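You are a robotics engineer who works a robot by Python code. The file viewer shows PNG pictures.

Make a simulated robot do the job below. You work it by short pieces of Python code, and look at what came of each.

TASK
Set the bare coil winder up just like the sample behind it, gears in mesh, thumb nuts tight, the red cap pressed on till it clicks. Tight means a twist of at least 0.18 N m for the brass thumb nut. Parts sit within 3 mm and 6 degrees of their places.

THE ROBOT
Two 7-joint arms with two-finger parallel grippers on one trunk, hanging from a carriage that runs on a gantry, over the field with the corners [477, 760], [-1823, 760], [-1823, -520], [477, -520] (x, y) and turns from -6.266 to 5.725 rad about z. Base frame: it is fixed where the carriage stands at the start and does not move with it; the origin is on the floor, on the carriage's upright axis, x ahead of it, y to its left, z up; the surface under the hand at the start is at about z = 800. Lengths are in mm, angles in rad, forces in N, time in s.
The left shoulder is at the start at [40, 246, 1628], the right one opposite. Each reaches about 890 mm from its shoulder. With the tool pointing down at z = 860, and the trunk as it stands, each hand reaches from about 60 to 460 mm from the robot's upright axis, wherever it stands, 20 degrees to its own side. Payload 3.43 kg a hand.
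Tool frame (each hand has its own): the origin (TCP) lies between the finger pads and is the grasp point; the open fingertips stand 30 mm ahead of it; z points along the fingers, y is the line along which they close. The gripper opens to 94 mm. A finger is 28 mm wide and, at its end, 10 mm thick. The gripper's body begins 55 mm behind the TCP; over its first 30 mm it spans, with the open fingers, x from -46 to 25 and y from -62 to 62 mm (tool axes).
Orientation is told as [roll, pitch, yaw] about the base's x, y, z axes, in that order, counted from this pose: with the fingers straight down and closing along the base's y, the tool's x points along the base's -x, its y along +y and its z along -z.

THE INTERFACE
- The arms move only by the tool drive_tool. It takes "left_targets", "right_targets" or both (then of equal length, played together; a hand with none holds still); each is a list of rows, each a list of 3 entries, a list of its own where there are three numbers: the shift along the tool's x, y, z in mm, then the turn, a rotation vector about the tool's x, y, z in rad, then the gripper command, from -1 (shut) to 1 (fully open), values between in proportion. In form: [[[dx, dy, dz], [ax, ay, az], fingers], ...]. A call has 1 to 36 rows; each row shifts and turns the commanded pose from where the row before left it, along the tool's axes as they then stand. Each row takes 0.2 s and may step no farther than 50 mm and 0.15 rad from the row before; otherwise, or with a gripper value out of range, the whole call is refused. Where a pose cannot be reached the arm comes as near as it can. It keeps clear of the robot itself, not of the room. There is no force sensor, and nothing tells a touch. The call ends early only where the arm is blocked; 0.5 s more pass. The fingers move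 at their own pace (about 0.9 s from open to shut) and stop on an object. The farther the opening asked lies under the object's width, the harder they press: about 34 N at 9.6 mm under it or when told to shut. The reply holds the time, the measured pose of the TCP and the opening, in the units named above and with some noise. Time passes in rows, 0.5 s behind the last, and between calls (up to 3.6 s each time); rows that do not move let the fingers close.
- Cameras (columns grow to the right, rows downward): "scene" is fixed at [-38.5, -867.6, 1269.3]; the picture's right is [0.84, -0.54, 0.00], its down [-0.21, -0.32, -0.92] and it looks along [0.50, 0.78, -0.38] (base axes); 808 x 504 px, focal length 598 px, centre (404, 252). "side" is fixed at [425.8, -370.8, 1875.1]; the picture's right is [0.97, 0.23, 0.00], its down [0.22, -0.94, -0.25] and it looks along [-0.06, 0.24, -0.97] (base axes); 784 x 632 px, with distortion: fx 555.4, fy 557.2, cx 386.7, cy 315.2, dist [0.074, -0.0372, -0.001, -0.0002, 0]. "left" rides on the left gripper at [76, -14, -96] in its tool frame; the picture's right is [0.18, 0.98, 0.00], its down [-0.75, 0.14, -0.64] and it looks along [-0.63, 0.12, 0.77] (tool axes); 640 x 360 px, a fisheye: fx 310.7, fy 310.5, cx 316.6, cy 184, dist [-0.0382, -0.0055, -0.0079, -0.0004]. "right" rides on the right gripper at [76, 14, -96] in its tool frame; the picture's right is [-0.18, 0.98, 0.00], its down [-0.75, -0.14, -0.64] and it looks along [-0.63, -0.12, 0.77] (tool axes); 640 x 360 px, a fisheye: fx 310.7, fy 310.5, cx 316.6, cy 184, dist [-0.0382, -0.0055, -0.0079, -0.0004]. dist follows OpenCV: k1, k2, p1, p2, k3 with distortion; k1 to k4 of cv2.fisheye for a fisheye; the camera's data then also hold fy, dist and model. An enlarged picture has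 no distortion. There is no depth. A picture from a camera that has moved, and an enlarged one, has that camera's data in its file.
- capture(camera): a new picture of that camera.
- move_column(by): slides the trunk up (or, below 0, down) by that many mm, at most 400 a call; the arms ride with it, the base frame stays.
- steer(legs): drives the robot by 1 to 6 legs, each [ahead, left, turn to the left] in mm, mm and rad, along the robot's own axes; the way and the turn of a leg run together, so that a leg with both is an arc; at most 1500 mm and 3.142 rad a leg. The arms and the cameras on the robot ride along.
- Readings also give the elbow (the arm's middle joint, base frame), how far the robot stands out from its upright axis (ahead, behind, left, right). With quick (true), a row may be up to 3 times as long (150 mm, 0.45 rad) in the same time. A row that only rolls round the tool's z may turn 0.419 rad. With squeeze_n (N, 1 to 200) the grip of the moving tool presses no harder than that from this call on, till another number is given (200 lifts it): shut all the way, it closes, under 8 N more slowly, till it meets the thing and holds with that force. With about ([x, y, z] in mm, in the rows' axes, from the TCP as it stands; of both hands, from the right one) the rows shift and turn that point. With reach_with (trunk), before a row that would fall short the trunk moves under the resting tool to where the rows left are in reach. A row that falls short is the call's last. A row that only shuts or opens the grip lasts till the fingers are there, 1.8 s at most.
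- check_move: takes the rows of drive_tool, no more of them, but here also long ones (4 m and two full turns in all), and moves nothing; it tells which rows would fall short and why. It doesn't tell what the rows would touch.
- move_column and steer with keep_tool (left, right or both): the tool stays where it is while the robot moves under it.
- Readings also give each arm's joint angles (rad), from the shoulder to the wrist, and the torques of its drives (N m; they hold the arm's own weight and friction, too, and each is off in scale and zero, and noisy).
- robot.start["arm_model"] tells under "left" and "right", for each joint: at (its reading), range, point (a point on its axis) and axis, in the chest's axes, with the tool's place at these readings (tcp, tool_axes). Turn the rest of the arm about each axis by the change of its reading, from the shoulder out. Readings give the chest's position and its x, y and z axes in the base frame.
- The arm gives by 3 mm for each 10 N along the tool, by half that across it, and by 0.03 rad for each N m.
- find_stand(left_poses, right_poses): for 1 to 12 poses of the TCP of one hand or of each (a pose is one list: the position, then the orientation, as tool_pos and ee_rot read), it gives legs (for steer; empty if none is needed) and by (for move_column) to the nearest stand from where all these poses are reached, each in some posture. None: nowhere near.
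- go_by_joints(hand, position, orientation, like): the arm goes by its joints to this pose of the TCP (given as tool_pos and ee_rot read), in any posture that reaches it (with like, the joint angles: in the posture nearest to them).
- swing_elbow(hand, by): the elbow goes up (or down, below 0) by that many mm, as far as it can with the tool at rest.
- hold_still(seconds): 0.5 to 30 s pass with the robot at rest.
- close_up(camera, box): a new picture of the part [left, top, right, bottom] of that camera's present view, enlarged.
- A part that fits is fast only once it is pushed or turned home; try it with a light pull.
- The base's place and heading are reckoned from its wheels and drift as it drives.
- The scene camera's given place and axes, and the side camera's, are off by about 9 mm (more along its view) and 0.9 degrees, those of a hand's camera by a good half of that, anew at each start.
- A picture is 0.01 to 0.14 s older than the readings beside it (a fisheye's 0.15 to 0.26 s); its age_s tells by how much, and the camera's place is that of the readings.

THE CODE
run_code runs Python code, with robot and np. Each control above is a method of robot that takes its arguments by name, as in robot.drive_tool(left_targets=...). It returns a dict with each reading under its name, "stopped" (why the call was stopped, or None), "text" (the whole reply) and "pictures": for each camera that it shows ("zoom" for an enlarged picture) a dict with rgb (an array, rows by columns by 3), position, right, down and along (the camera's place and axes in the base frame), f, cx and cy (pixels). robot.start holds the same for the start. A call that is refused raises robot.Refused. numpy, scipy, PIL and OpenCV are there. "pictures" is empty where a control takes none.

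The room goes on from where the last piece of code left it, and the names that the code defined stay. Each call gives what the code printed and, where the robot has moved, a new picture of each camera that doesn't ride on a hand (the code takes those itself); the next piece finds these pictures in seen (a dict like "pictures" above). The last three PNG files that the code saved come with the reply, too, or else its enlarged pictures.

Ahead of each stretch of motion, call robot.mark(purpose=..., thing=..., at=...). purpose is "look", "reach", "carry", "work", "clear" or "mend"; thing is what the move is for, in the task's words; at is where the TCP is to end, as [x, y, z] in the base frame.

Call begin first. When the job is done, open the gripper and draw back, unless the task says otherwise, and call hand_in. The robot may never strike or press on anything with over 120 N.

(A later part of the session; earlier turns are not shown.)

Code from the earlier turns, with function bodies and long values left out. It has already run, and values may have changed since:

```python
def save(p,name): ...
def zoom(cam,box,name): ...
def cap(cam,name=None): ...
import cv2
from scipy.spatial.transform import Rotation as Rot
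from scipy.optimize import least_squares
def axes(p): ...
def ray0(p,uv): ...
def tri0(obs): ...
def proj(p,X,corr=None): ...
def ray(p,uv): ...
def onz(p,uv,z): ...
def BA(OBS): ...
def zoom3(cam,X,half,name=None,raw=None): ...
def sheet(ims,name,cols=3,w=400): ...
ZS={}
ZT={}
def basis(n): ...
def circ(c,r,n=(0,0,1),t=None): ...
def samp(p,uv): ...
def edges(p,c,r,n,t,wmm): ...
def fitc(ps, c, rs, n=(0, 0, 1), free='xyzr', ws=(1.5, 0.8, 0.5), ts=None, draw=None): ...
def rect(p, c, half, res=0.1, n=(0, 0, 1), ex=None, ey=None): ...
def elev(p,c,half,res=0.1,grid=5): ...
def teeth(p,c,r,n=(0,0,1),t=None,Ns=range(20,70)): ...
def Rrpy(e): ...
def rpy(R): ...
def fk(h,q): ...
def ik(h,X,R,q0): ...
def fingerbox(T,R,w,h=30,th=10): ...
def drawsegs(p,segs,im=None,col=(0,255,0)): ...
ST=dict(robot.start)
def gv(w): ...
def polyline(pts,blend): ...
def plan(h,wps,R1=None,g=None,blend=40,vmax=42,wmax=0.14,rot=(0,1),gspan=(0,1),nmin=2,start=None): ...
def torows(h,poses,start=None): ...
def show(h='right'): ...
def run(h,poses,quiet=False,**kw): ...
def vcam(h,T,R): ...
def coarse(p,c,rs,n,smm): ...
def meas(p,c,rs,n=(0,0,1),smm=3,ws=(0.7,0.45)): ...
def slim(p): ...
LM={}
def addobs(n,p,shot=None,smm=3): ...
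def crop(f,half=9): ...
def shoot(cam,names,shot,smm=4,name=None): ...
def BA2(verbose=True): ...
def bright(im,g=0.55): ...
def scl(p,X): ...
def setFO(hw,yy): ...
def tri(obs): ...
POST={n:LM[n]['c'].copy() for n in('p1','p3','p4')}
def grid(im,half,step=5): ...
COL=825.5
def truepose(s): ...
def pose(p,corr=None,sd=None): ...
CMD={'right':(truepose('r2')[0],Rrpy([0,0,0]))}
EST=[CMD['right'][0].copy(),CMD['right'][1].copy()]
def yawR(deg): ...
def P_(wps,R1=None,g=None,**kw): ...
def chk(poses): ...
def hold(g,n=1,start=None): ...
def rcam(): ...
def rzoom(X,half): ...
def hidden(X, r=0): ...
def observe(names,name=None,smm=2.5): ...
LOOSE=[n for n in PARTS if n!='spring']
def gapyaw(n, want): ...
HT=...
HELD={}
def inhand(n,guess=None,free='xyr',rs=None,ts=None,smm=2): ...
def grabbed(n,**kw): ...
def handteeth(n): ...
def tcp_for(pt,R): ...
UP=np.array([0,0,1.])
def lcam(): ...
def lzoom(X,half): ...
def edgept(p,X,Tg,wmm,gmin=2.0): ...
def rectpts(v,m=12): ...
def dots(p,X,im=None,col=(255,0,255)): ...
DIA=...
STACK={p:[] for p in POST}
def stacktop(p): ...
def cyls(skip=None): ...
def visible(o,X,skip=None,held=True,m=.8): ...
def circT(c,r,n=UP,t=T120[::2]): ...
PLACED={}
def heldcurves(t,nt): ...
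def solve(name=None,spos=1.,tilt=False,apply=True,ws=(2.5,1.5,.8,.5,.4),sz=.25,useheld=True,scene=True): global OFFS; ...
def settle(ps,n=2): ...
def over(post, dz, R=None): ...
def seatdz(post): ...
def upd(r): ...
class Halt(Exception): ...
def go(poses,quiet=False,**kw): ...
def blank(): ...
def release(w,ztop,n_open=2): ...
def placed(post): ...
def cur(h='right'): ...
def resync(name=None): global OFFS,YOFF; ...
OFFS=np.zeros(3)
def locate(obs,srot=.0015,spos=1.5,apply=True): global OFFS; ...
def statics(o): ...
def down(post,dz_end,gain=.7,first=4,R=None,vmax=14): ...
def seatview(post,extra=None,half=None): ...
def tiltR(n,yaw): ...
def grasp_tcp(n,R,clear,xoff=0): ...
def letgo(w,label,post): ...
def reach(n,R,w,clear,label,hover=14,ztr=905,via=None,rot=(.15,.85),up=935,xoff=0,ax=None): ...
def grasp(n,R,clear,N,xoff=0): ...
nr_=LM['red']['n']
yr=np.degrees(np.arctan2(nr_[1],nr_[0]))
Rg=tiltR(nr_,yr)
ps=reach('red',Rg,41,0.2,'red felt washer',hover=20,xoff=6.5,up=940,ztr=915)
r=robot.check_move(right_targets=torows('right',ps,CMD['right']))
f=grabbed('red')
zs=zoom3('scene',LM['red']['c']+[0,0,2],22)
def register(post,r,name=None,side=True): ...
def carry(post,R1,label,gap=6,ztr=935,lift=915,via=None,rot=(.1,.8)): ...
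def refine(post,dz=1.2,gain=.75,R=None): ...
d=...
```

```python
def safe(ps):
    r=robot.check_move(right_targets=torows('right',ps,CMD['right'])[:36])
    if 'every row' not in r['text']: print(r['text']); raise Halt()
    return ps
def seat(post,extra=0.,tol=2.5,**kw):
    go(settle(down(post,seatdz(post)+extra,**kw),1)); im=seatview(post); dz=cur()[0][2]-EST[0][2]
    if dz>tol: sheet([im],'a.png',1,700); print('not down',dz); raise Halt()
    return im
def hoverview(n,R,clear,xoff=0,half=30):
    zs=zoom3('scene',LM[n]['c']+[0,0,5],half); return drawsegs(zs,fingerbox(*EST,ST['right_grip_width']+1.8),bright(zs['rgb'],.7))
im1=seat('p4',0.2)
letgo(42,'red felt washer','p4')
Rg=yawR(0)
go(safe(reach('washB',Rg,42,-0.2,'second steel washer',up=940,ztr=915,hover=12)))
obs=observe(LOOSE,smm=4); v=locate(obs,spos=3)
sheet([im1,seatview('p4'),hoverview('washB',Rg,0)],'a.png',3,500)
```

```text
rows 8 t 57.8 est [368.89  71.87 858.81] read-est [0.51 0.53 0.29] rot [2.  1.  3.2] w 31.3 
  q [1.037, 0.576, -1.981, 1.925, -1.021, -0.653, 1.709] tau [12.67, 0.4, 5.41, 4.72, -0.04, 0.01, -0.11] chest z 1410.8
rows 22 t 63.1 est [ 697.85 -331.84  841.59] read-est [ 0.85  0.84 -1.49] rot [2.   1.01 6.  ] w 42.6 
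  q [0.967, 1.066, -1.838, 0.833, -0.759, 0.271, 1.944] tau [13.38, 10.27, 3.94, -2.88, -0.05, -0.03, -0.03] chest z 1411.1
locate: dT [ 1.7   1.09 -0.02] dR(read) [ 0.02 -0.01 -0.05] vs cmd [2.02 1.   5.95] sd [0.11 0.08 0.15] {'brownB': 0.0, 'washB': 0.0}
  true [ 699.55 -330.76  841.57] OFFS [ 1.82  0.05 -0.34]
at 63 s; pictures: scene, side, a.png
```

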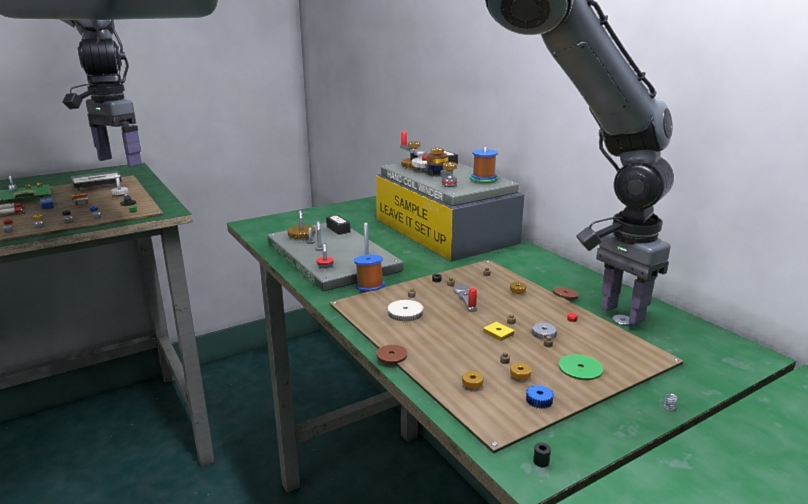

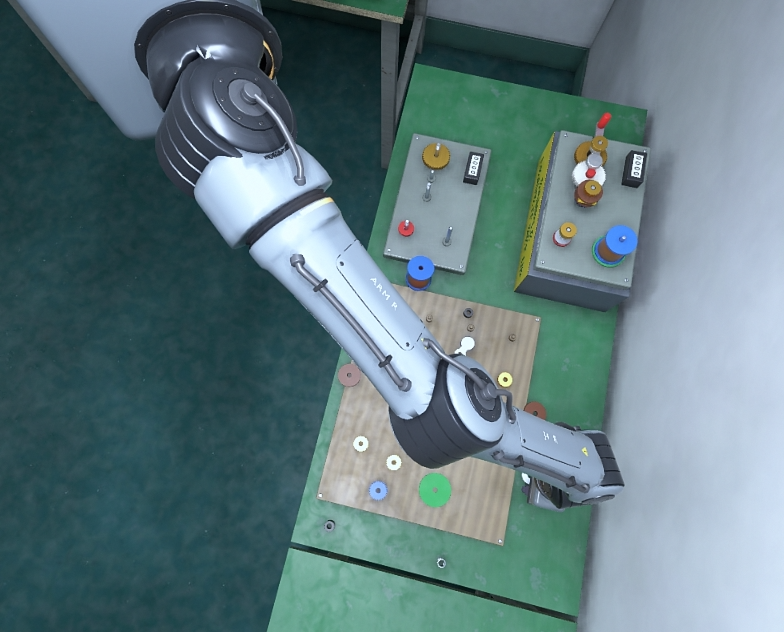

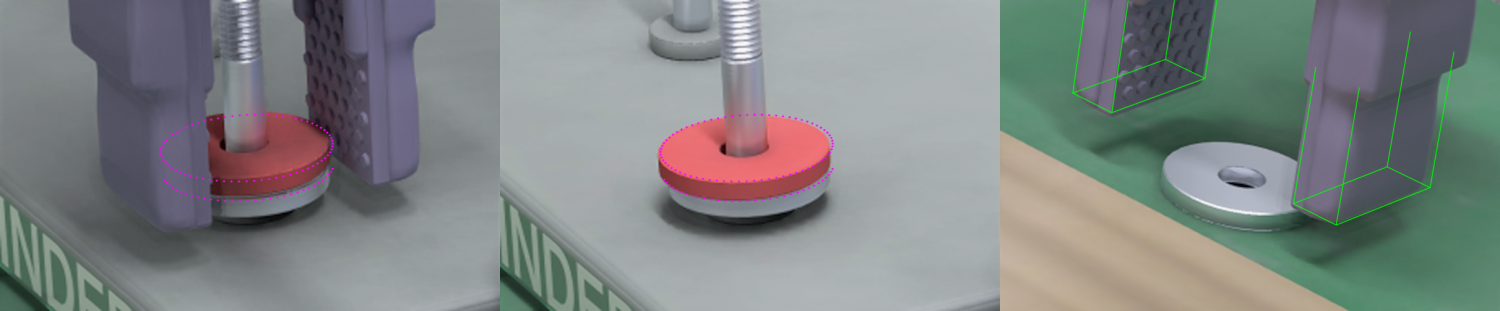

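```python
register('p4',15.9)
def pickview(n,f):
    zs=zoom3('scene',LM[n]['c']+[0,0,0],max(22,DIA[n]*.6)); return [drawsegs(zs,fingerbox(*EST,ST['right_grip_width']+1.8),bright(zs['rgb'],.7)),f['ims'][0]]
def checkgrip(n,lo=4.5,w=None):
    w=w or DIA[n]
    if not(w-lo<ST['right_grip_width']<w+1.5): print('grip width off',ST['right_grip_width']); raise Halt()
grasp('washB',Rg,0.0,10); checkgrip('washB')
f=grabbed('washB'); ims=pickview('washB',f)
go(safe(carry('p4',yawR(90),'second steel washer to the tension post',ztr=935,lift=915)))
d=solve(spos=2,sz=.6,tilt=True)
if np.linalg.norm(d[:2])<5 and d[2]>3:
    go(refine('p4')); d=solve('b.png',spos=1.5,sz=.3)
sheet(ims,'a.png',2,400)
```

```text
register red [-0.55  0.16 -0.22] [15.98] 0.018 227
rows 5 t 65.5 est [ 697.85 -331.84  829.79] read-est [-0.05  0.94  0.41] rot [-0. -1. -0.] w 28.9 
  q [0.937, 1.038, -1.833, 0.791, -0.737, 0.284, 1.946] tau [11.79, 9.92, 2.92, -2.48, -0.27, 0.06, -0.05] chest z 1411.1
spool fail attempt to get argmax of an empty sequence
locate: dT [ 0.26 -0.29 -0.06] dR(read) [-0.17 -0.08 -0.32] vs cmd [-0.17 -1.08 -0.32] sd [0.25 0.28 0.34] {'brownB': 0.01}
  true [ 698.11 -332.13  829.73] OFFS [ 2.08 -0.24 -0.41]
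in hand washB [ 0.74  0.15 25.94] r [14.85  4.47] n [-0.  0. -1.] med 0.027 230
rows 22 t 70.1 est [369.16  79.58 902.42] read-est [-0.76 -1.18  2.38] rot [3.99 5.01 3.21] w 28.8 
  q [1.11, 0.572, -1.943, 2.04, -1.159, -0.62, 1.859] tau [13.49, 0.98, 5.65, 4.94, -0.02, 0.01, -0.11] chest z 1411.3
   right r [14.68  4.6 ] med 0.053 205; tilt [ 0.   -0.03  1.  ];   scene r [14.71  4.57] med 0.055 183;
solve dT [-1.45  0.41  1.35] sd [0.09 0.11 0.2 ] rot vs cmd mrad [3.01 3.98 2.64] {'shaftp3': (19, 20, 0.12), 'shaftp4': (10, 10, 0.11), 'onp4': (39, 39, 0.04), 'shaftp5': (21, 24, 0.21), 'footp3': (14, 14, 0.28), 'footp5': (14, 14, 0.08)} [0.17 0.05 0.18 0.01]
  in hand [ 0.3  0.2 26.3] bottom - tip of p4 [-1.62  0.95  6.99]
rows 5 t 71.1 est [368.92  79.29 897.98] read-est [-0.82  0.01 -0.58] rot [3.99 5.01 3.21] w 28.8 
  q [1.098, 0.576, -1.948, 2.023, -1.138, -0.627, 1.834] tau [13.63, 1.1, 5.76, 5.07, -0.09, 0.09, -0.06] chest z 1411.3
   right r [14.93  4.49] med 0.028 204;   scene r [14.73  4.54] med 0.059 192;
solve dT [-1.   -1.13 -0.61] sd [0.09 0.09 0.15] rot vs cmd mrad [3.48 4.62 2.54] {'shaftp3': (15, 18, 0.08), 'onp4': (36, 36, 0.03), 'shaftp5': (21, 24, 0.18), 'footp3': (14, 14, 0.07), 'footp5': (14, 14, 0.03)} [0.09 0.04 0.09 0.02]
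  in hand [ 0.5   0.2  26.26] bottom - tip of p4 [-1.43 -1.08  0.62]
at 71 s; pictures: scene, side, b.png, a.png
```

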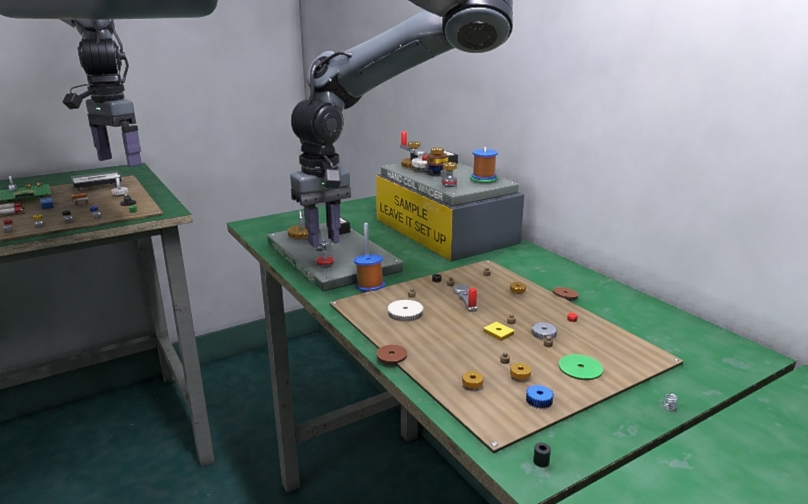

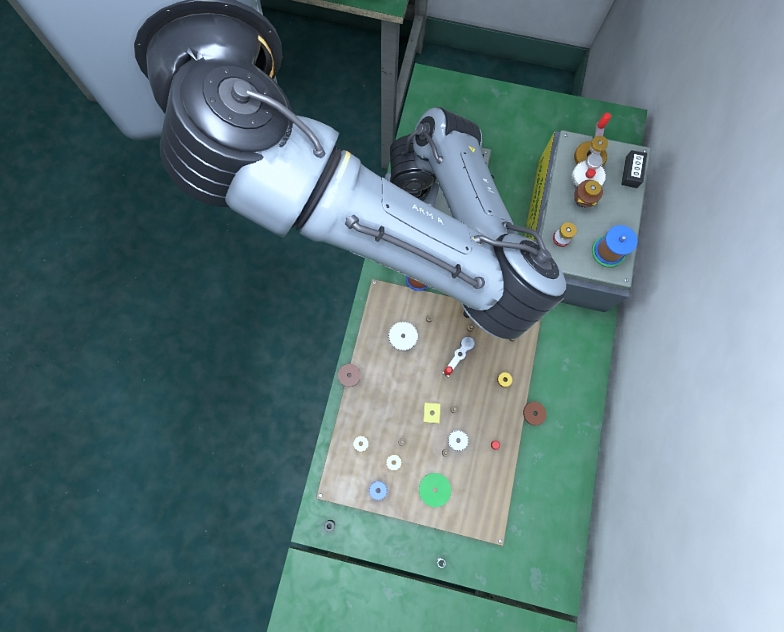

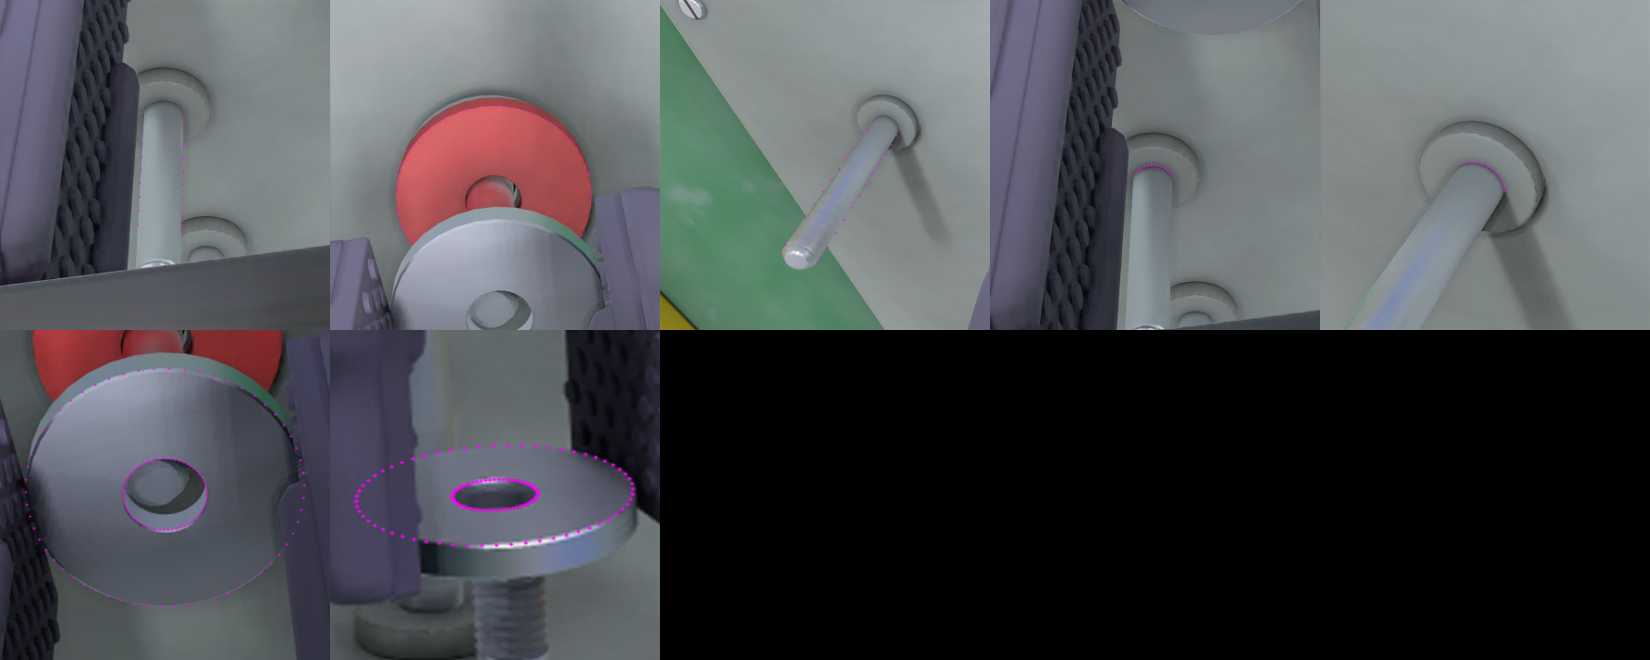

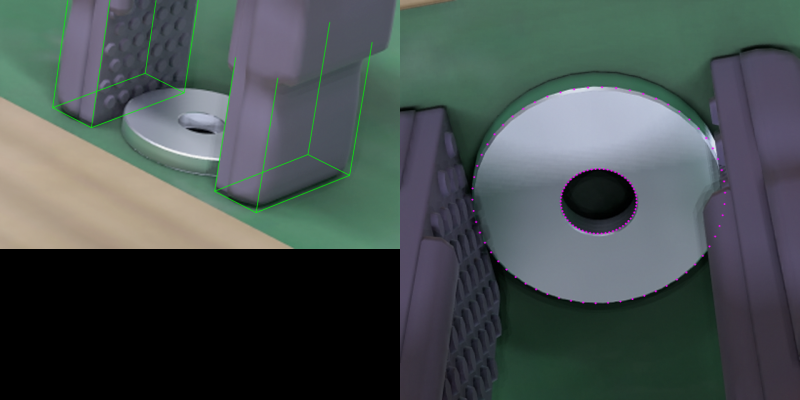

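```python
PO={'p4':[np.array([-.68,-.67,-.42]),np.array([.12,-1.04,-.31]),OFFS.copy()]}
def center(post,d,tol=1.0,name=None,**kw):
    for i in range(3):
        if np.linalg.norm(d[:2])<=tol: break
        go(refine(post,dz=max(min(d[2],1.2),.6),gain=.8)); d=solve(name,spos=1.2,sz=.2,**kw)
    if np.linalg.norm(d[:2])>tol+.3: raise Halt()
    PO.setdefault(post,[]).append(OFFS.copy()); return d
d=center('p4',d)
im1=seat('p4',0.2)
letgo(40,'second steel washer','p4')
Rg=yawR(0); LOOSE.append('spring') if False else None
go(safe(reach('spring',Rg,26,3,'spring',up=940,ztr=915,hover=22)))
obs=observe(LOOSE,smm=4); v=locate(obs,spos=3)
zr=rzoom(LM['spring']['c'],20)
sheet([im1,seatview('p4'),hoverview('spring',Rg,0),dots(zr,np.vstack([circ(LM['spring']['c'],7)[::3],circ(LM['spring']['c']-[0,0,16],7)[::3]]))],'a.png',4,450)
```

```text
rows 5 t 72.2 est [369.06  79.02 897.36] read-est [ 0.64 -0.02  1.04] rot [3.99 5.01 3.21] w 28.8 
  q [1.1, 0.574, -1.946, 2.023, -1.141, -0.623, 1.836] tau [13.21, 0.34, 5.71, 4.83, -0.14, 0.03, -0.08] chest z 1411.3
   right r [14.91  4.49] med 0.027 204;   scene r [14.66  4.57] med 0.046 172;
solve dT [-0.38  0.24  0.97] sd [0.09 0.09 0.14] rot vs cmd mrad [3.93 4.65 2.54] {'shaftp3': (16, 17, 0.09), 'onp4': (34, 34, 0.04), 'shaftp5': (21, 24, 0.11), 'footp3': (14, 14, 0.06), 'footp5': (14, 14, 0.02)} [0.09 0.03 0.09 0.02]
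  in hand [ 0.55  0.19 26.25] bottom - tip of p4 [-0.66 -0.01  1.6 ]
rows 8 t 73.9 est [369.15  79.27 863.95] read-est [ 0.75  0.23 -0.15] rot [3.99 5.01 3.21] w 28.8 
  q [1.052, 0.553, -1.984, 1.92, -1.033, -0.637, 1.733] tau [13.5, 0.75, 5.35, 4.94, 0.01, -0.02, -0.15] chest z 1411.6
rows 24 t 80.0 est [ 568.  -512.1  854.8] read-est [ 2.9  0.7 -1.6] rot [4.   1.01 4.  ] w 31.0 
  q [0.817, 1.395, -2.053, 0.981, -0.375, 0.438, 1.943] tau [4.36, 14.2, 1.85, -5.08, -0.07, 0.15, -0.04] chest z 1409.7
locate: dT [ 3.05 -0.06 -1.34] dR(read) [-0.1   0.02  0.01] vs cmd [3.9  1.03 4.01] sd [0.12 0.22 0.47] {'cap': 0.0, 'green': 0.0}
  true [ 571.05 -512.16  853.46] OFFS [ 2.29 -0.78 -0.04]
at 80 s; pictures: scene, side, a.png
```

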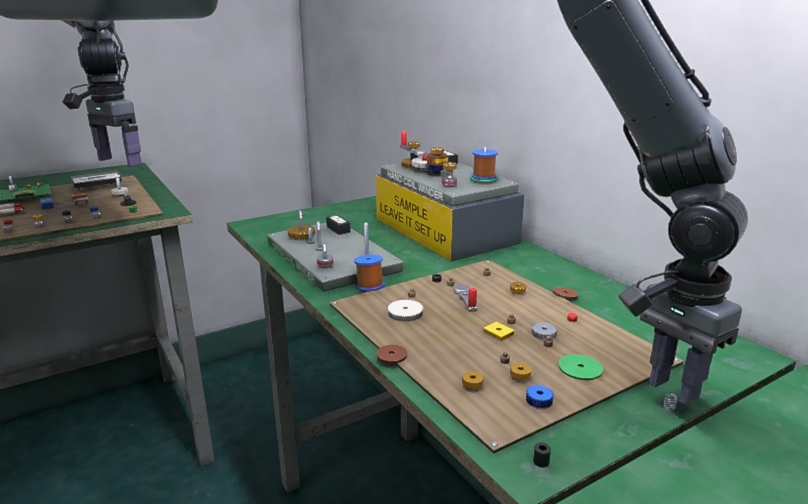

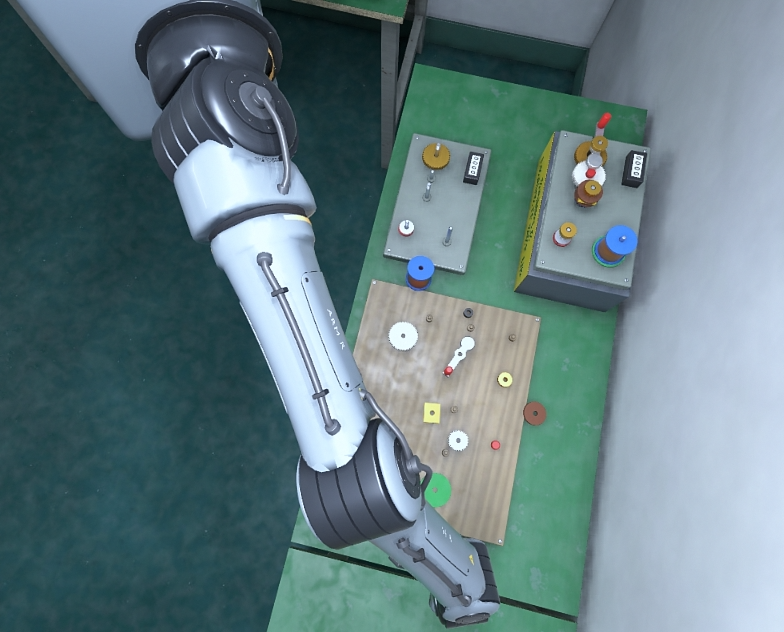

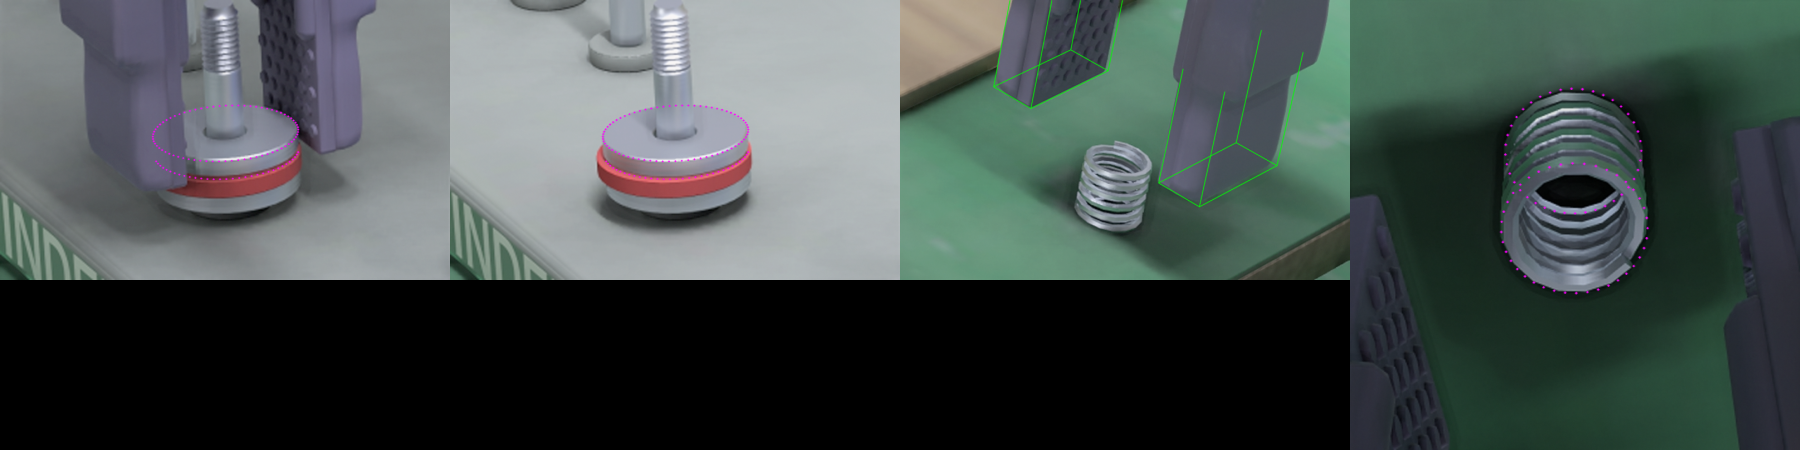

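```python
register('p4',14.8)
grasp('spring',Rg,3,8); checkgrip('spring')
def springfit():
    T,R=EST; t=HELD['t']; z=rzoom(T+R@(t+[0,0,8]),18); yaw=rpy(R)[2]
    def model(v):
        A=circT(T+R@np.array([v[0],v[1],t[2]]),6.9,-R[:,2],yaw+np.radians(np.linspace(-60,60,25))); B=circT(T+R@np.array([v[0],v[1],t[2]+15.7]),6.9,-R[:,2],yaw+np.pi+np.radians(np.linspace(-60,60,25)))
        return np.vstack([A[0],B[0]]),np.vstack([A[1],B[1]])
    v=t[:2].copy()
    for w in(1.0,.6):
        X,Tg=model(v); ok,e,nr,sc=edgept(z,X,Tg,w); v=least_squares(lambda v:(((proj(z,model(v)[0])-e)*nr).sum(1)/sc)[ok],v,loss='cauchy',f_scale=.15).x
    print('spring in hand',v); return v,dots(z,model(v)[0],bright(z['rgb'],.7))
HELD.clear(); obs=observe(LOOSE); locate(obs,spos=.8)
HELD.update(name='spring',t=EST[1].T@(LM['spring']['c']-EST[0])); print(HELD['t']); HELD['t'][1]=0.1
v,im=springfit()
save(dict(rgb=cv2.resize(im,(400,400))),'a.png')
```

```text
register washB [ 0.02  0.7  -0.43] [14.73] 0.072 229
rows 5 t 82.7 est [ 568.  -512.1  832.8] read-est [ 0.7  0.1 -1.2] rot [6.   1.01 4.  ] w 14.3 
  q [0.733, 1.33, -2.046, 0.904, -0.3, 0.469, 1.997] tau [4.7, 15.64, 1.24, -5.08, -0.11, 0.08, -0.07] chest z 1409.7
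locate: dT [ 0.5  -0.81 -0.33] dR(read) [-0.17 -0.07 -0.1 ] vs cmd [5.83 0.94 3.9 ] sd [0.32 0.63 0.77] {'green': 0.0}
  true [ 568.5  -512.91  832.47] OFFS [ 2.79 -1.59 -0.37]
[ 0.48  0.72 16.67]
spring in hand [0.48 0.1 ]
at 83 s; pictures: scene, side, a.png
```

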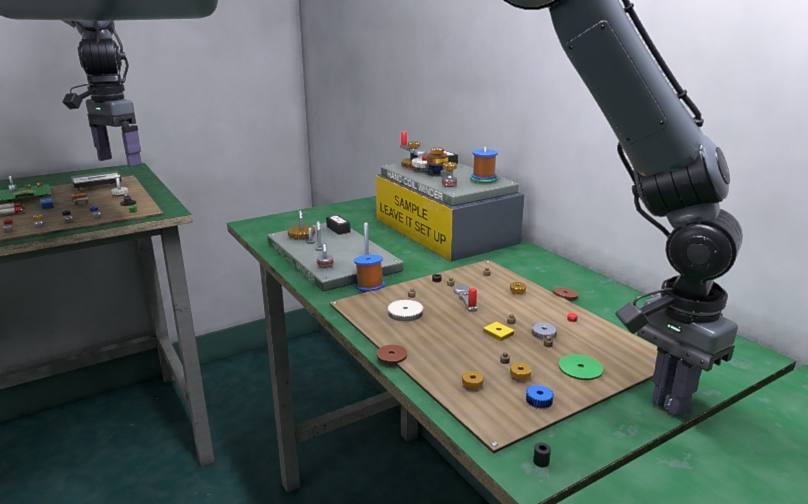

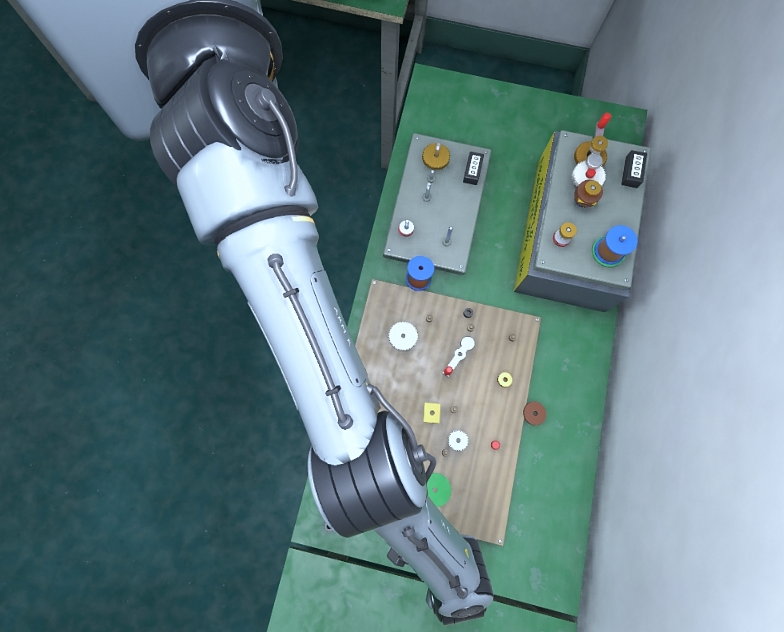

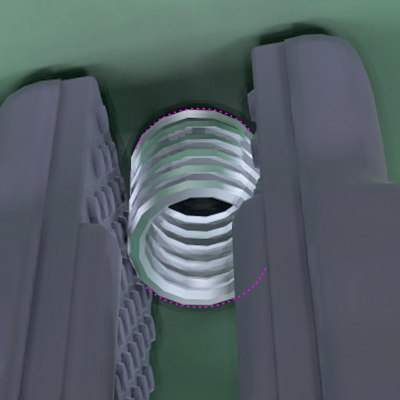

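```python
def useprior(post):
    global OFFS
    if post in PO: OFFS=np.mean(PO[post],0)
_carry=carry
def carry(post,*a,**k):
    global OFFS
    X=EST[0].copy(); useprior(post); EST[0]=CMD['right'][0]+OFFS
    return _carry(post,*a,**k)
def refine0(post,dz=1.2,R=None):
    # first correction: aim with the mean of the present and the post's usual offset
    global OFFS
    if post in PO: OFFS=.25*OFFS+.75*np.mean(PO[post],0); EST[0]=CMD['right'][0]+OFFS; return refine(post,dz,1.0,R)
    return refine(post,dz,.75,R)
def heldview(rs=None):
    T,R=EST; n=HELD['name']; top=T+R@HELD['t']; r=DIA[n]/2; X=np.vstack([circ(top,r)[::3],circ(top+R[:,2]*HT[n],r)[::3]])
    zs=zoom3('scene',top-[0,0,HT[n]*.7],max(20,HT[n])); zr=rzoom(top-[0,0,HT[n]/2],r+10)
    return [drawsegs(zs,fingerbox(*EST,ST['right_grip_width']+1.8,h=10),dots(zs,X,bright(zs['rgb'],.7))),dots(zr,X,bright(zr['rgb'],.7))]
def offs(post):
    T,R=EST; d=T+R@HELD['t']-(R@HELD.get('n',np.array([0,0,-1.])))*HT[HELD['name']]-POST[post]; print('bottom - tip',d); return d
go(safe(carry('p4',yawR(90),'spring to the tension post',ztr=940,lift=915)))
solve(spos=2,useheld=False); d=offs('p4')
go(refine0('p4',dz=1.5)); solve('b.png',spos=1.5,useheld=False); d=offs('p4')
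sheet(heldview(),'a.png',2,600)
```

```text
rows 23 t 87.4 est [369.11  79.32 905.16] read-est [0.89 0.38 0.54] rot [3.  0.  0.2] w 14.3 
  q [1.084, 0.585, -1.901, 2.04, -1.194, -0.628, 1.855] tau [13.5, 1.07, 5.91, 5.17, -0.07, 0.0, -0.11] chest z 1410.2

solve dT [ 0.15  0.51 -0.25] sd [0.1  0.14 0.28] rot vs cmd mrad [ 3.1  -0.06  0.37] {'shaftp4': (23, 24, 0.11), 'onp4': (39, 39, 0.2), 'shaftp5': (20, 24, 0.25), 'footp5': (14, 14, 0.13)} []
bottom - tip [0.16 0.61 5.75]
rows 5 t 88.5 est [369.11  79.22 900.66] read-est [-1.01  0.08  2.44] rot [3.  0.  0.2] w 14.3 
  q [1.075, 0.586, -1.904, 2.032, -1.182, -0.634, 1.841] tau [13.14, 0.42, 5.94, 4.86, -0.15, 0.09, -0.08] chest z 1410.2

solve dT [-0.41 -0.23  1.06] sd [0.1  0.14 0.25] rot vs cmd mrad [3.15 0.08 0.01] {'shaftp4': (23, 24, 0.11), 'onp4': (33, 33, 0.3), 'shaftp5': (22, 24, 0.15), 'footp5': (14, 14, 0.04)} []
bottom - tip [-0.41 -0.23  2.56]
at 89 s; pictures: scene, side, b.png, a.png
```

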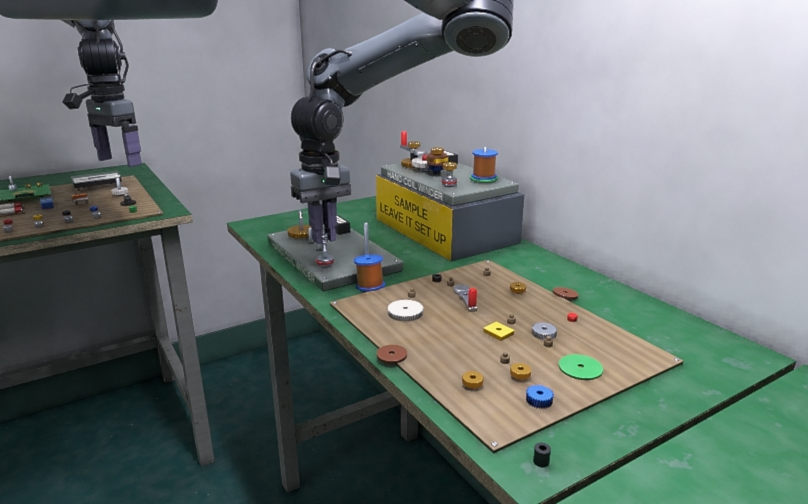

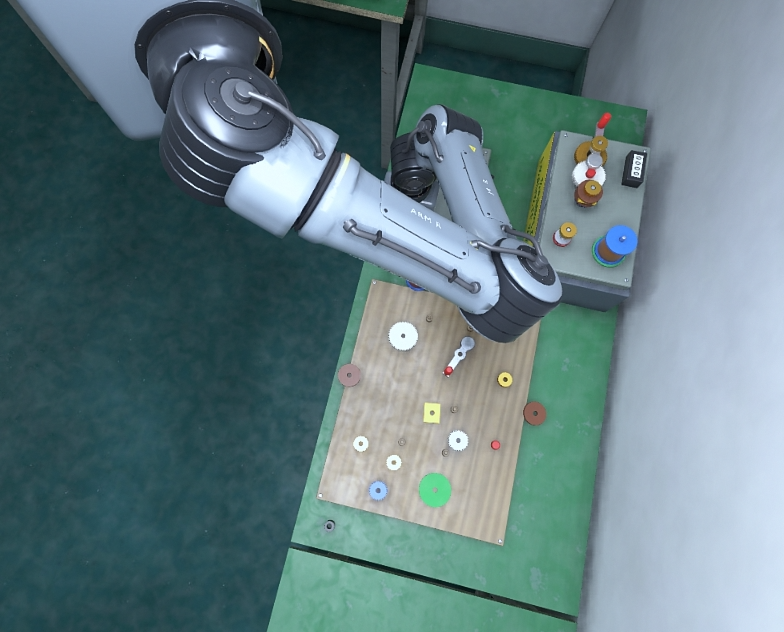

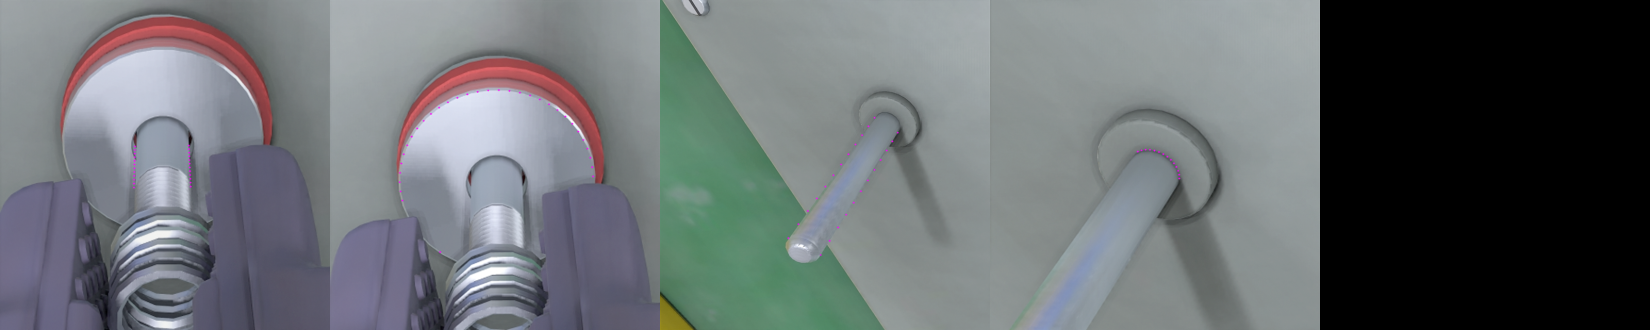

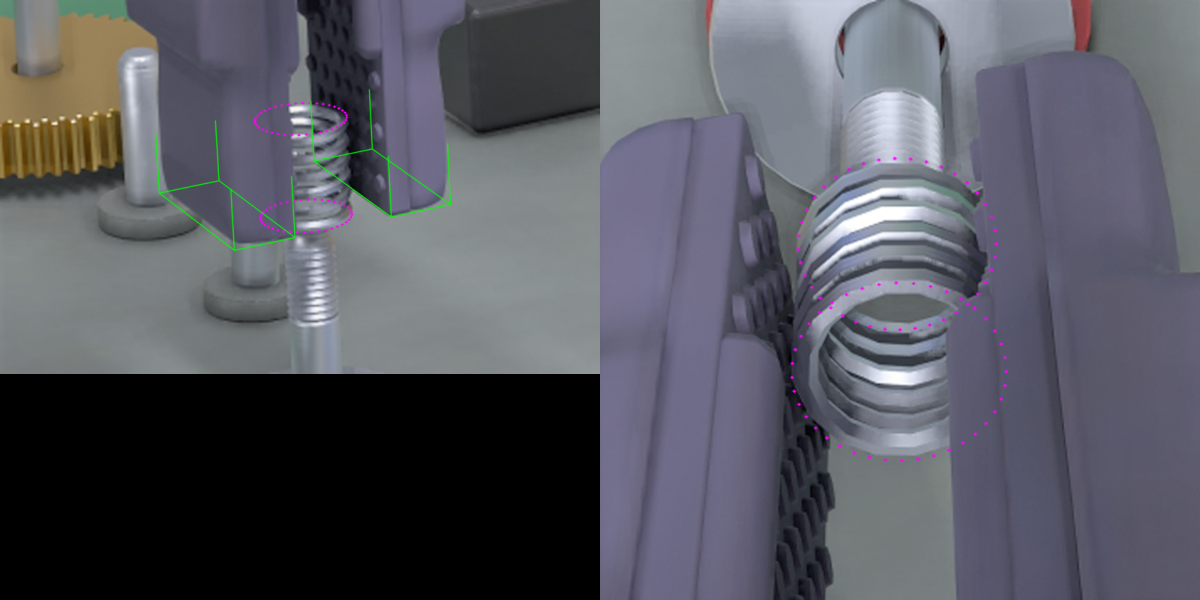

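```python
PO['p4'].append(OFFS.copy())
im1=seat('p4',0.2)
letgo(26,'spring','p4')
Rg=yawR(200)
go(safe(reach('nutA',Rg,42,4.5,'thumb nut',up=940,ztr=905,hover=14)))
obs=observe(LOOSE,smm=4); v=locate(obs,spos=3)
im2=seatview('p4')
grasp('nutA',Rg,4.5,14); checkgrip('nutA')
f=grabbed('nutA')
sheet([im1,im2]+pickview('nutA',f),'a.png',4,450)
```

```text
rows 7 t 90.2 est [368.99  79.15 870.38] read-est [-0.79  1.35  1.02] rot [3.  0.  0.2] w 14.3 
  q [1.021, 0.572, -1.922, 1.943, -1.093, -0.658, 1.744] tau [12.56, 1.05, 5.46, 4.69, 0.01, 0.02, -0.12] chest z 1410.2
rows 26 t 96.3 est [ 381.59 -349.87  854.11] read-est [ 3.01 -0.23 -1.31] rot [0.42 7.6  2.52] w 41.8 
  q [0.84, 1.635, -2.204, 1.871, -0.22, -0.248, -1.452] tau [-0.29, 11.34, 1.1, 1.73, 0.0, -0.02, -0.11] chest z 1410.2
locate: dT [ 2.92 -1.   -1.16] dR(read) [0.43 0.4  0.47] vs cmd [0.84 8.   2.99] sd [0.06 0.09 0.09] {'blue': 0.03, 'nutA': 0.09, 'nutB': 0.07, 'brownA': 0.01}
  true [ 384.51 -350.87  852.95] OFFS [ 2.13 -1.95  0.06]
rows 5 t 98.5 est [ 381.59 -349.87  840.11] read-est [-0.79  1.27  1.59] rot [-1.72  4.7   2.53] w 27.3 
  q [0.819, 1.59, -2.224, 1.841, -0.178, -0.251, -1.435] tau [0.12, 11.08, 0.93, 1.31, -0.09, 0.04, -0.08] chest z 1410.2
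locate: dT [-0.65  0.97  0.91] dR(read) [2.16 0.8  0.41] vs cmd [0.44 5.49 2.94] sd [0.05 0.08 0.1 ] {'blue': 0.01, 'nutB': 0.01, 'brownA': 0.02}
  true [ 380.94 -348.9   841.02] OFFS [ 1.49 -0.98  0.97]
in hand nutA [ 0.22  0.01 22.4 ] r [4.55] n [ 0.  0. -1.] med 0.027 120
at 99 s; pictures: scene, side, a.png
```

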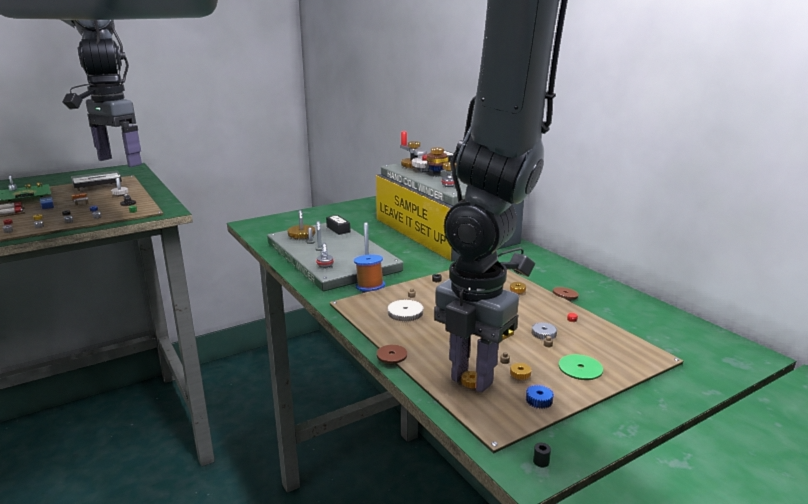

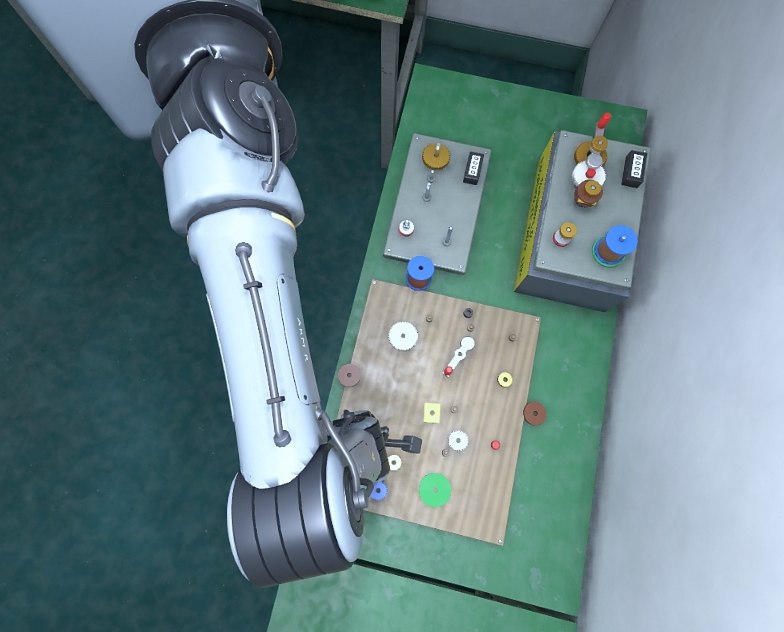

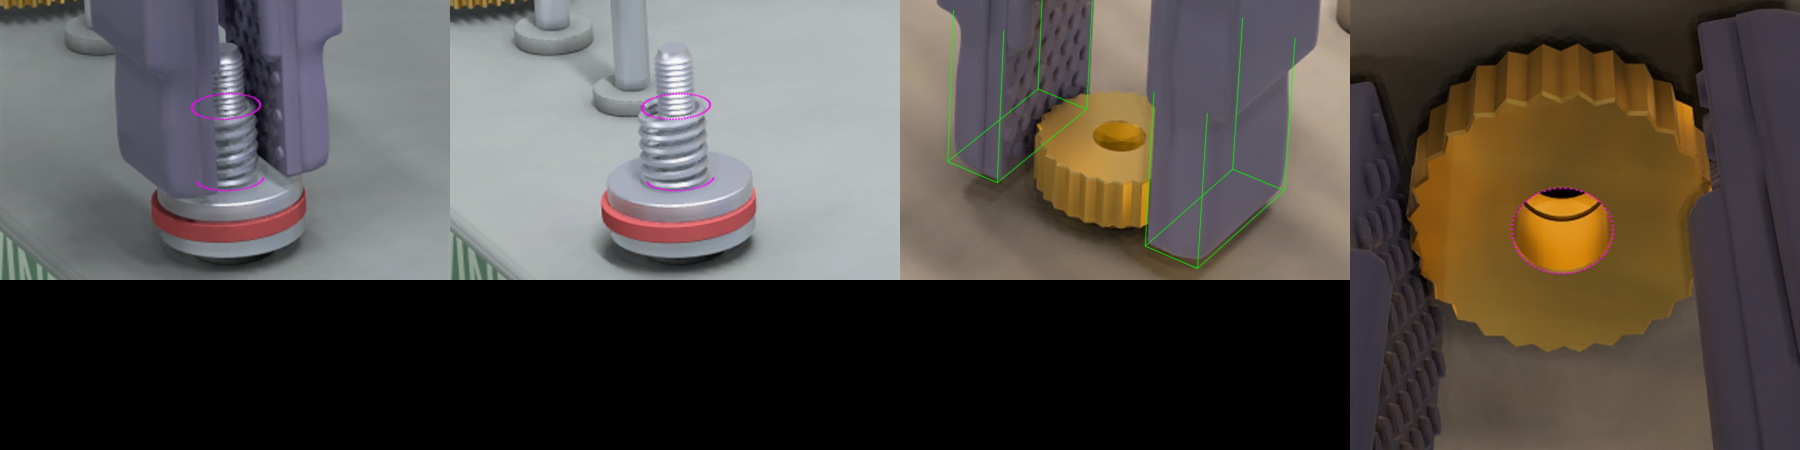

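```python
om=np.array([2.2,2.3,3.0])*1e-3
CMD['right']=(CMD['right'][0],Rot.from_rotvec(om).as_matrix()@CMD['right'][1])
PO['p4']=[np.array([0.7,-0.7,-0.5])]
PLACED['spring'].pop('edge',None)
_st2=statics
def statics(o):
    G=_st2(o)
    for p in POST:
        for n in STACK[p][:-1]:
            if 'edge' in PLACED.get(n,{}): G['on_'+n]=PLACED[n]['edge']+(None,)
    return G
PLACED['washB'].pop('edge'); PLACED['washA'].pop('edge')
# the red washer's rim is the sharpest mark at this post; re-measure it from the fixed cameras
c0=np.r_[POST['p4'][:2],COL+8]; ps_=[zoom3('scene',c0,22),zoom3('side',c0,30)]
g=fitc(ps_,PLACED['red']['c'],[15.98],UP,'xy',ws=(.5,.4),ts=[np.radians(np.arange(190,350,3))]); print(g['c']-PLACED['red']['c'],g['med'])
Rn=yawR(350)
go(safe(carry('p4',Rn,'thumb nut to the tension post',ztr=935,lift=915)))
d=solve('a.png',spos=2,sz=.3,scene=False)
```

```text
[-0.02 -0.06  0.  ] 0.06842083576695522
rows 33 t 105.2 est [369.22  78.8  907.89] read-est [0.68 0.5  1.31] rot [-0.81  1.16  2.53] w 26.9 
  q [1.152, 0.564, -1.979, 2.051, -1.148, -0.597, -2.653] tau [14.19, 0.94, 6.01, 4.88, -0.18, 0.08, -0.05] chest z 1411.5
   right r [4.58] med 0.023 120;
solve dT [ 0.95 -0.9   1.12] sd [0.11 0.09 0.16] rot vs cmd mrad [-2.12  1.68  1.56] {'label': (48, 48, 0.12), 'shaftp1': (23, 24, 0.16), 'topp1': (30, 30, 0.03), 'shaftp3': (24, 24, 0.2), 'topp3': (30, 30, 0.1), 'shaftp2': (24, 24, 0.08), 'footp3': (14, 14, 0.07), 'footp2': (14, 14, 0.08), 'on_red': (30, 30, 0.23)} [-0.  0.]
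  in hand [ 0.32  0.03 22.41] bottom - tip of p4 [ 0.79 -0.94  7.11]
at 105 s; pictures: scene, side, a.png
```

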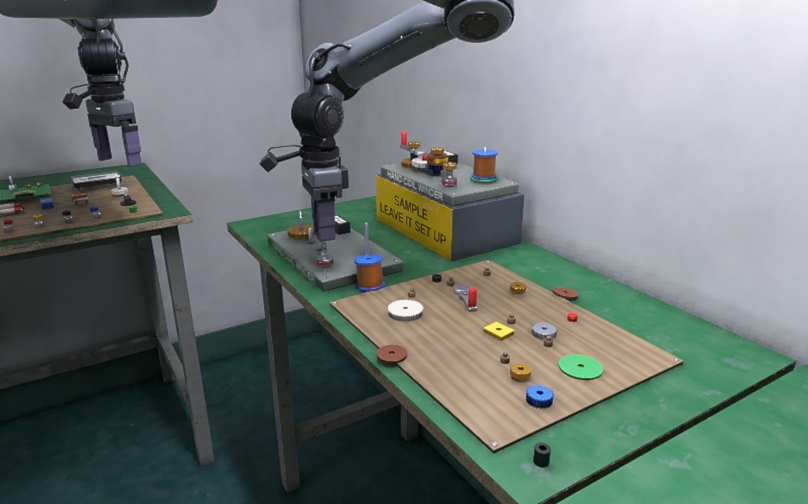

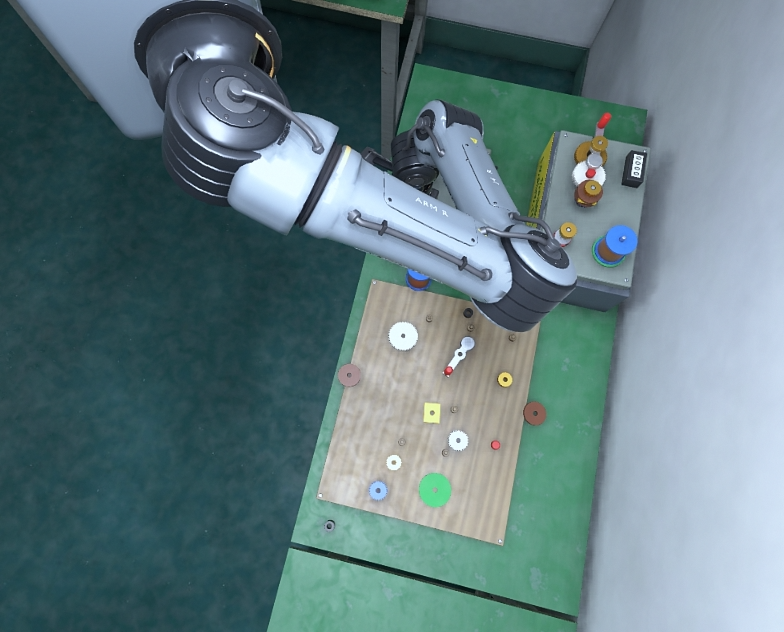

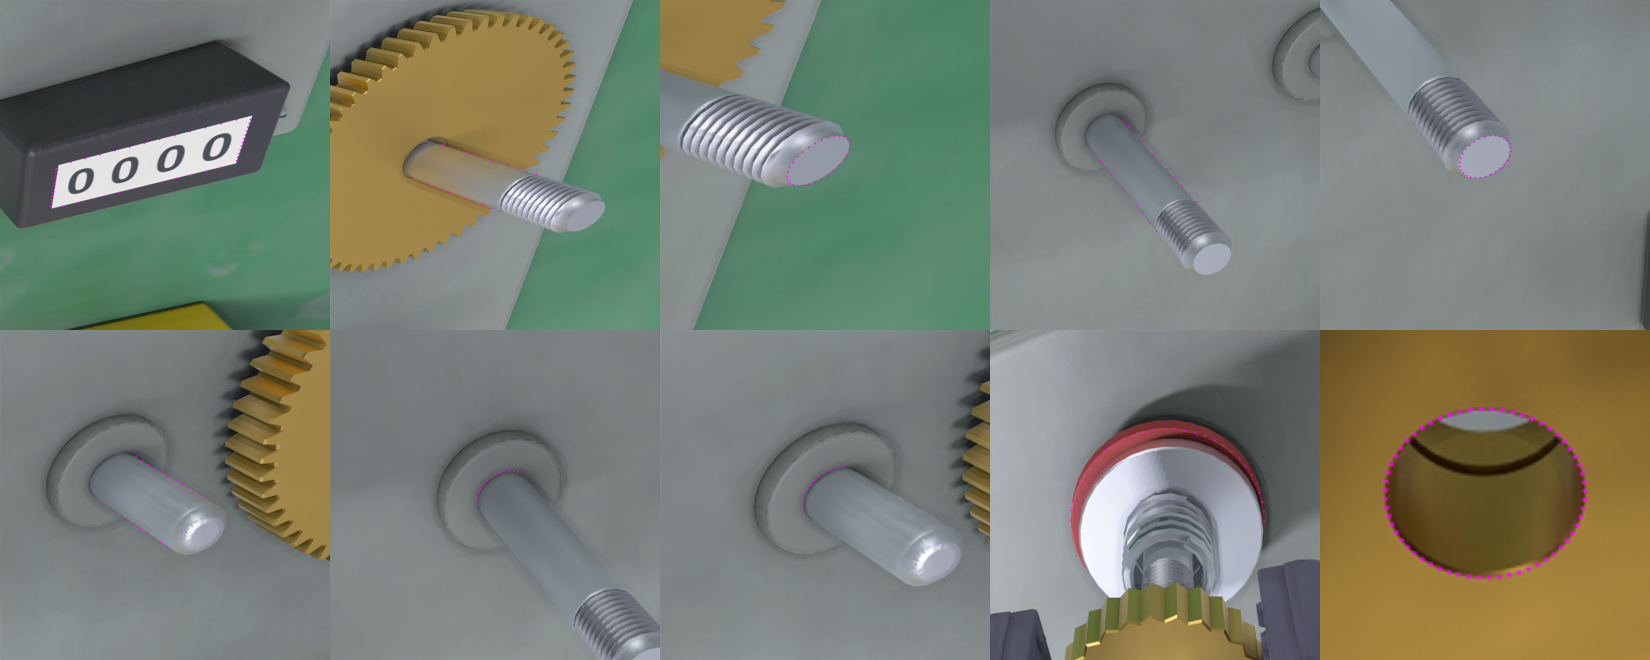

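```python
go(refine('p4',1.2,.7)); d=solve(spos=1.2,sz=.2,scene=False)
d=center('p4',d,tol=.9,scene=False)
go(settle(down('p4',-5,first=3)))
d=solve('a.png',spos=1.5,sz=1.,scene=False,apply=False)
zs=zoom3('scene',POST['p4']-[0,0,2],22); save(dict(rgb=drawsegs(zs,fingerbox(*EST,ST['right_grip_width']+1.8),bright(zs['rgb'],.7))),'a.png')
```

```text
rows 5 t 106.3 est [369.62  78.55 903.09] read-est [-0.62  0.85  0.31] rot [-0.81  1.16  2.53] w 26.9 
  q [1.141, 0.559, -1.983, 2.033, -1.134, -0.602, -2.669] tau [13.65, 0.43, 5.92, 4.68, -0.09, 0.09, -0.08] chest z 1411.5
   right r [4.58] med 0.022 120;
solve dT [-0.05 -0.24 -0.03] sd [0.11 0.08 0.16] rot vs cmd mrad [-2.19  1.58  1.49] {'label': (48, 48, 0.09), 'shaftp1': (24, 24, 0.16), 'topp1': (21, 21, 0.03), 'shaftp3': (23, 24, 0.17), 'topp3': (30, 30, 0.11), 'shaftp2': (24, 24, 0.08), 'footp3': (14, 14, 0.05), 'footp2': (14, 14, 0.08), 'on_red': (30, 30, 0.22)} [-0.  0.]
  in hand [ 0.32  0.03 22.41] bottom - tip of p4 [ 0.19 -0.52  1.17]
rows 6 t 107.6 est [369.43  78.68 896.89] read-est [0.07 2.12 0.71] rot [-0.81  1.16  2.53] w 26.9 
  q [1.131, 0.553, -1.988, 2.016, -1.119, -0.607, -2.684] tau [13.29, 0.23, 5.79, 4.54, -0.09, 0.14, -0.07] chest z 1411.5
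   right r [4.58] med 0.016 120;
solve dT [-0.26  0.29  0.18] sd [0.12 0.08 0.2 ] rot vs cmd mrad [-1.44  1.12  1.13] {'label': (48, 48, 0.12), 'shaftp1': (24, 24, 0.17), 'shaftp3': (24, 24, 0.19), 'topp3': (30, 30, 0.16), 'shaftp2': (24, 24, 0.1), 'footp3': (14, 14, 0.08), 'footp2': (14, 14, 0.07), 'on_red': (30, 30, 0.2)} [ 0. -0.]
  in hand [ 0.32  0.03 22.41] bottom - tip of p4 [-0.19  0.16 -4.82]
at 108 s; pictures: scene, side, a.png
```

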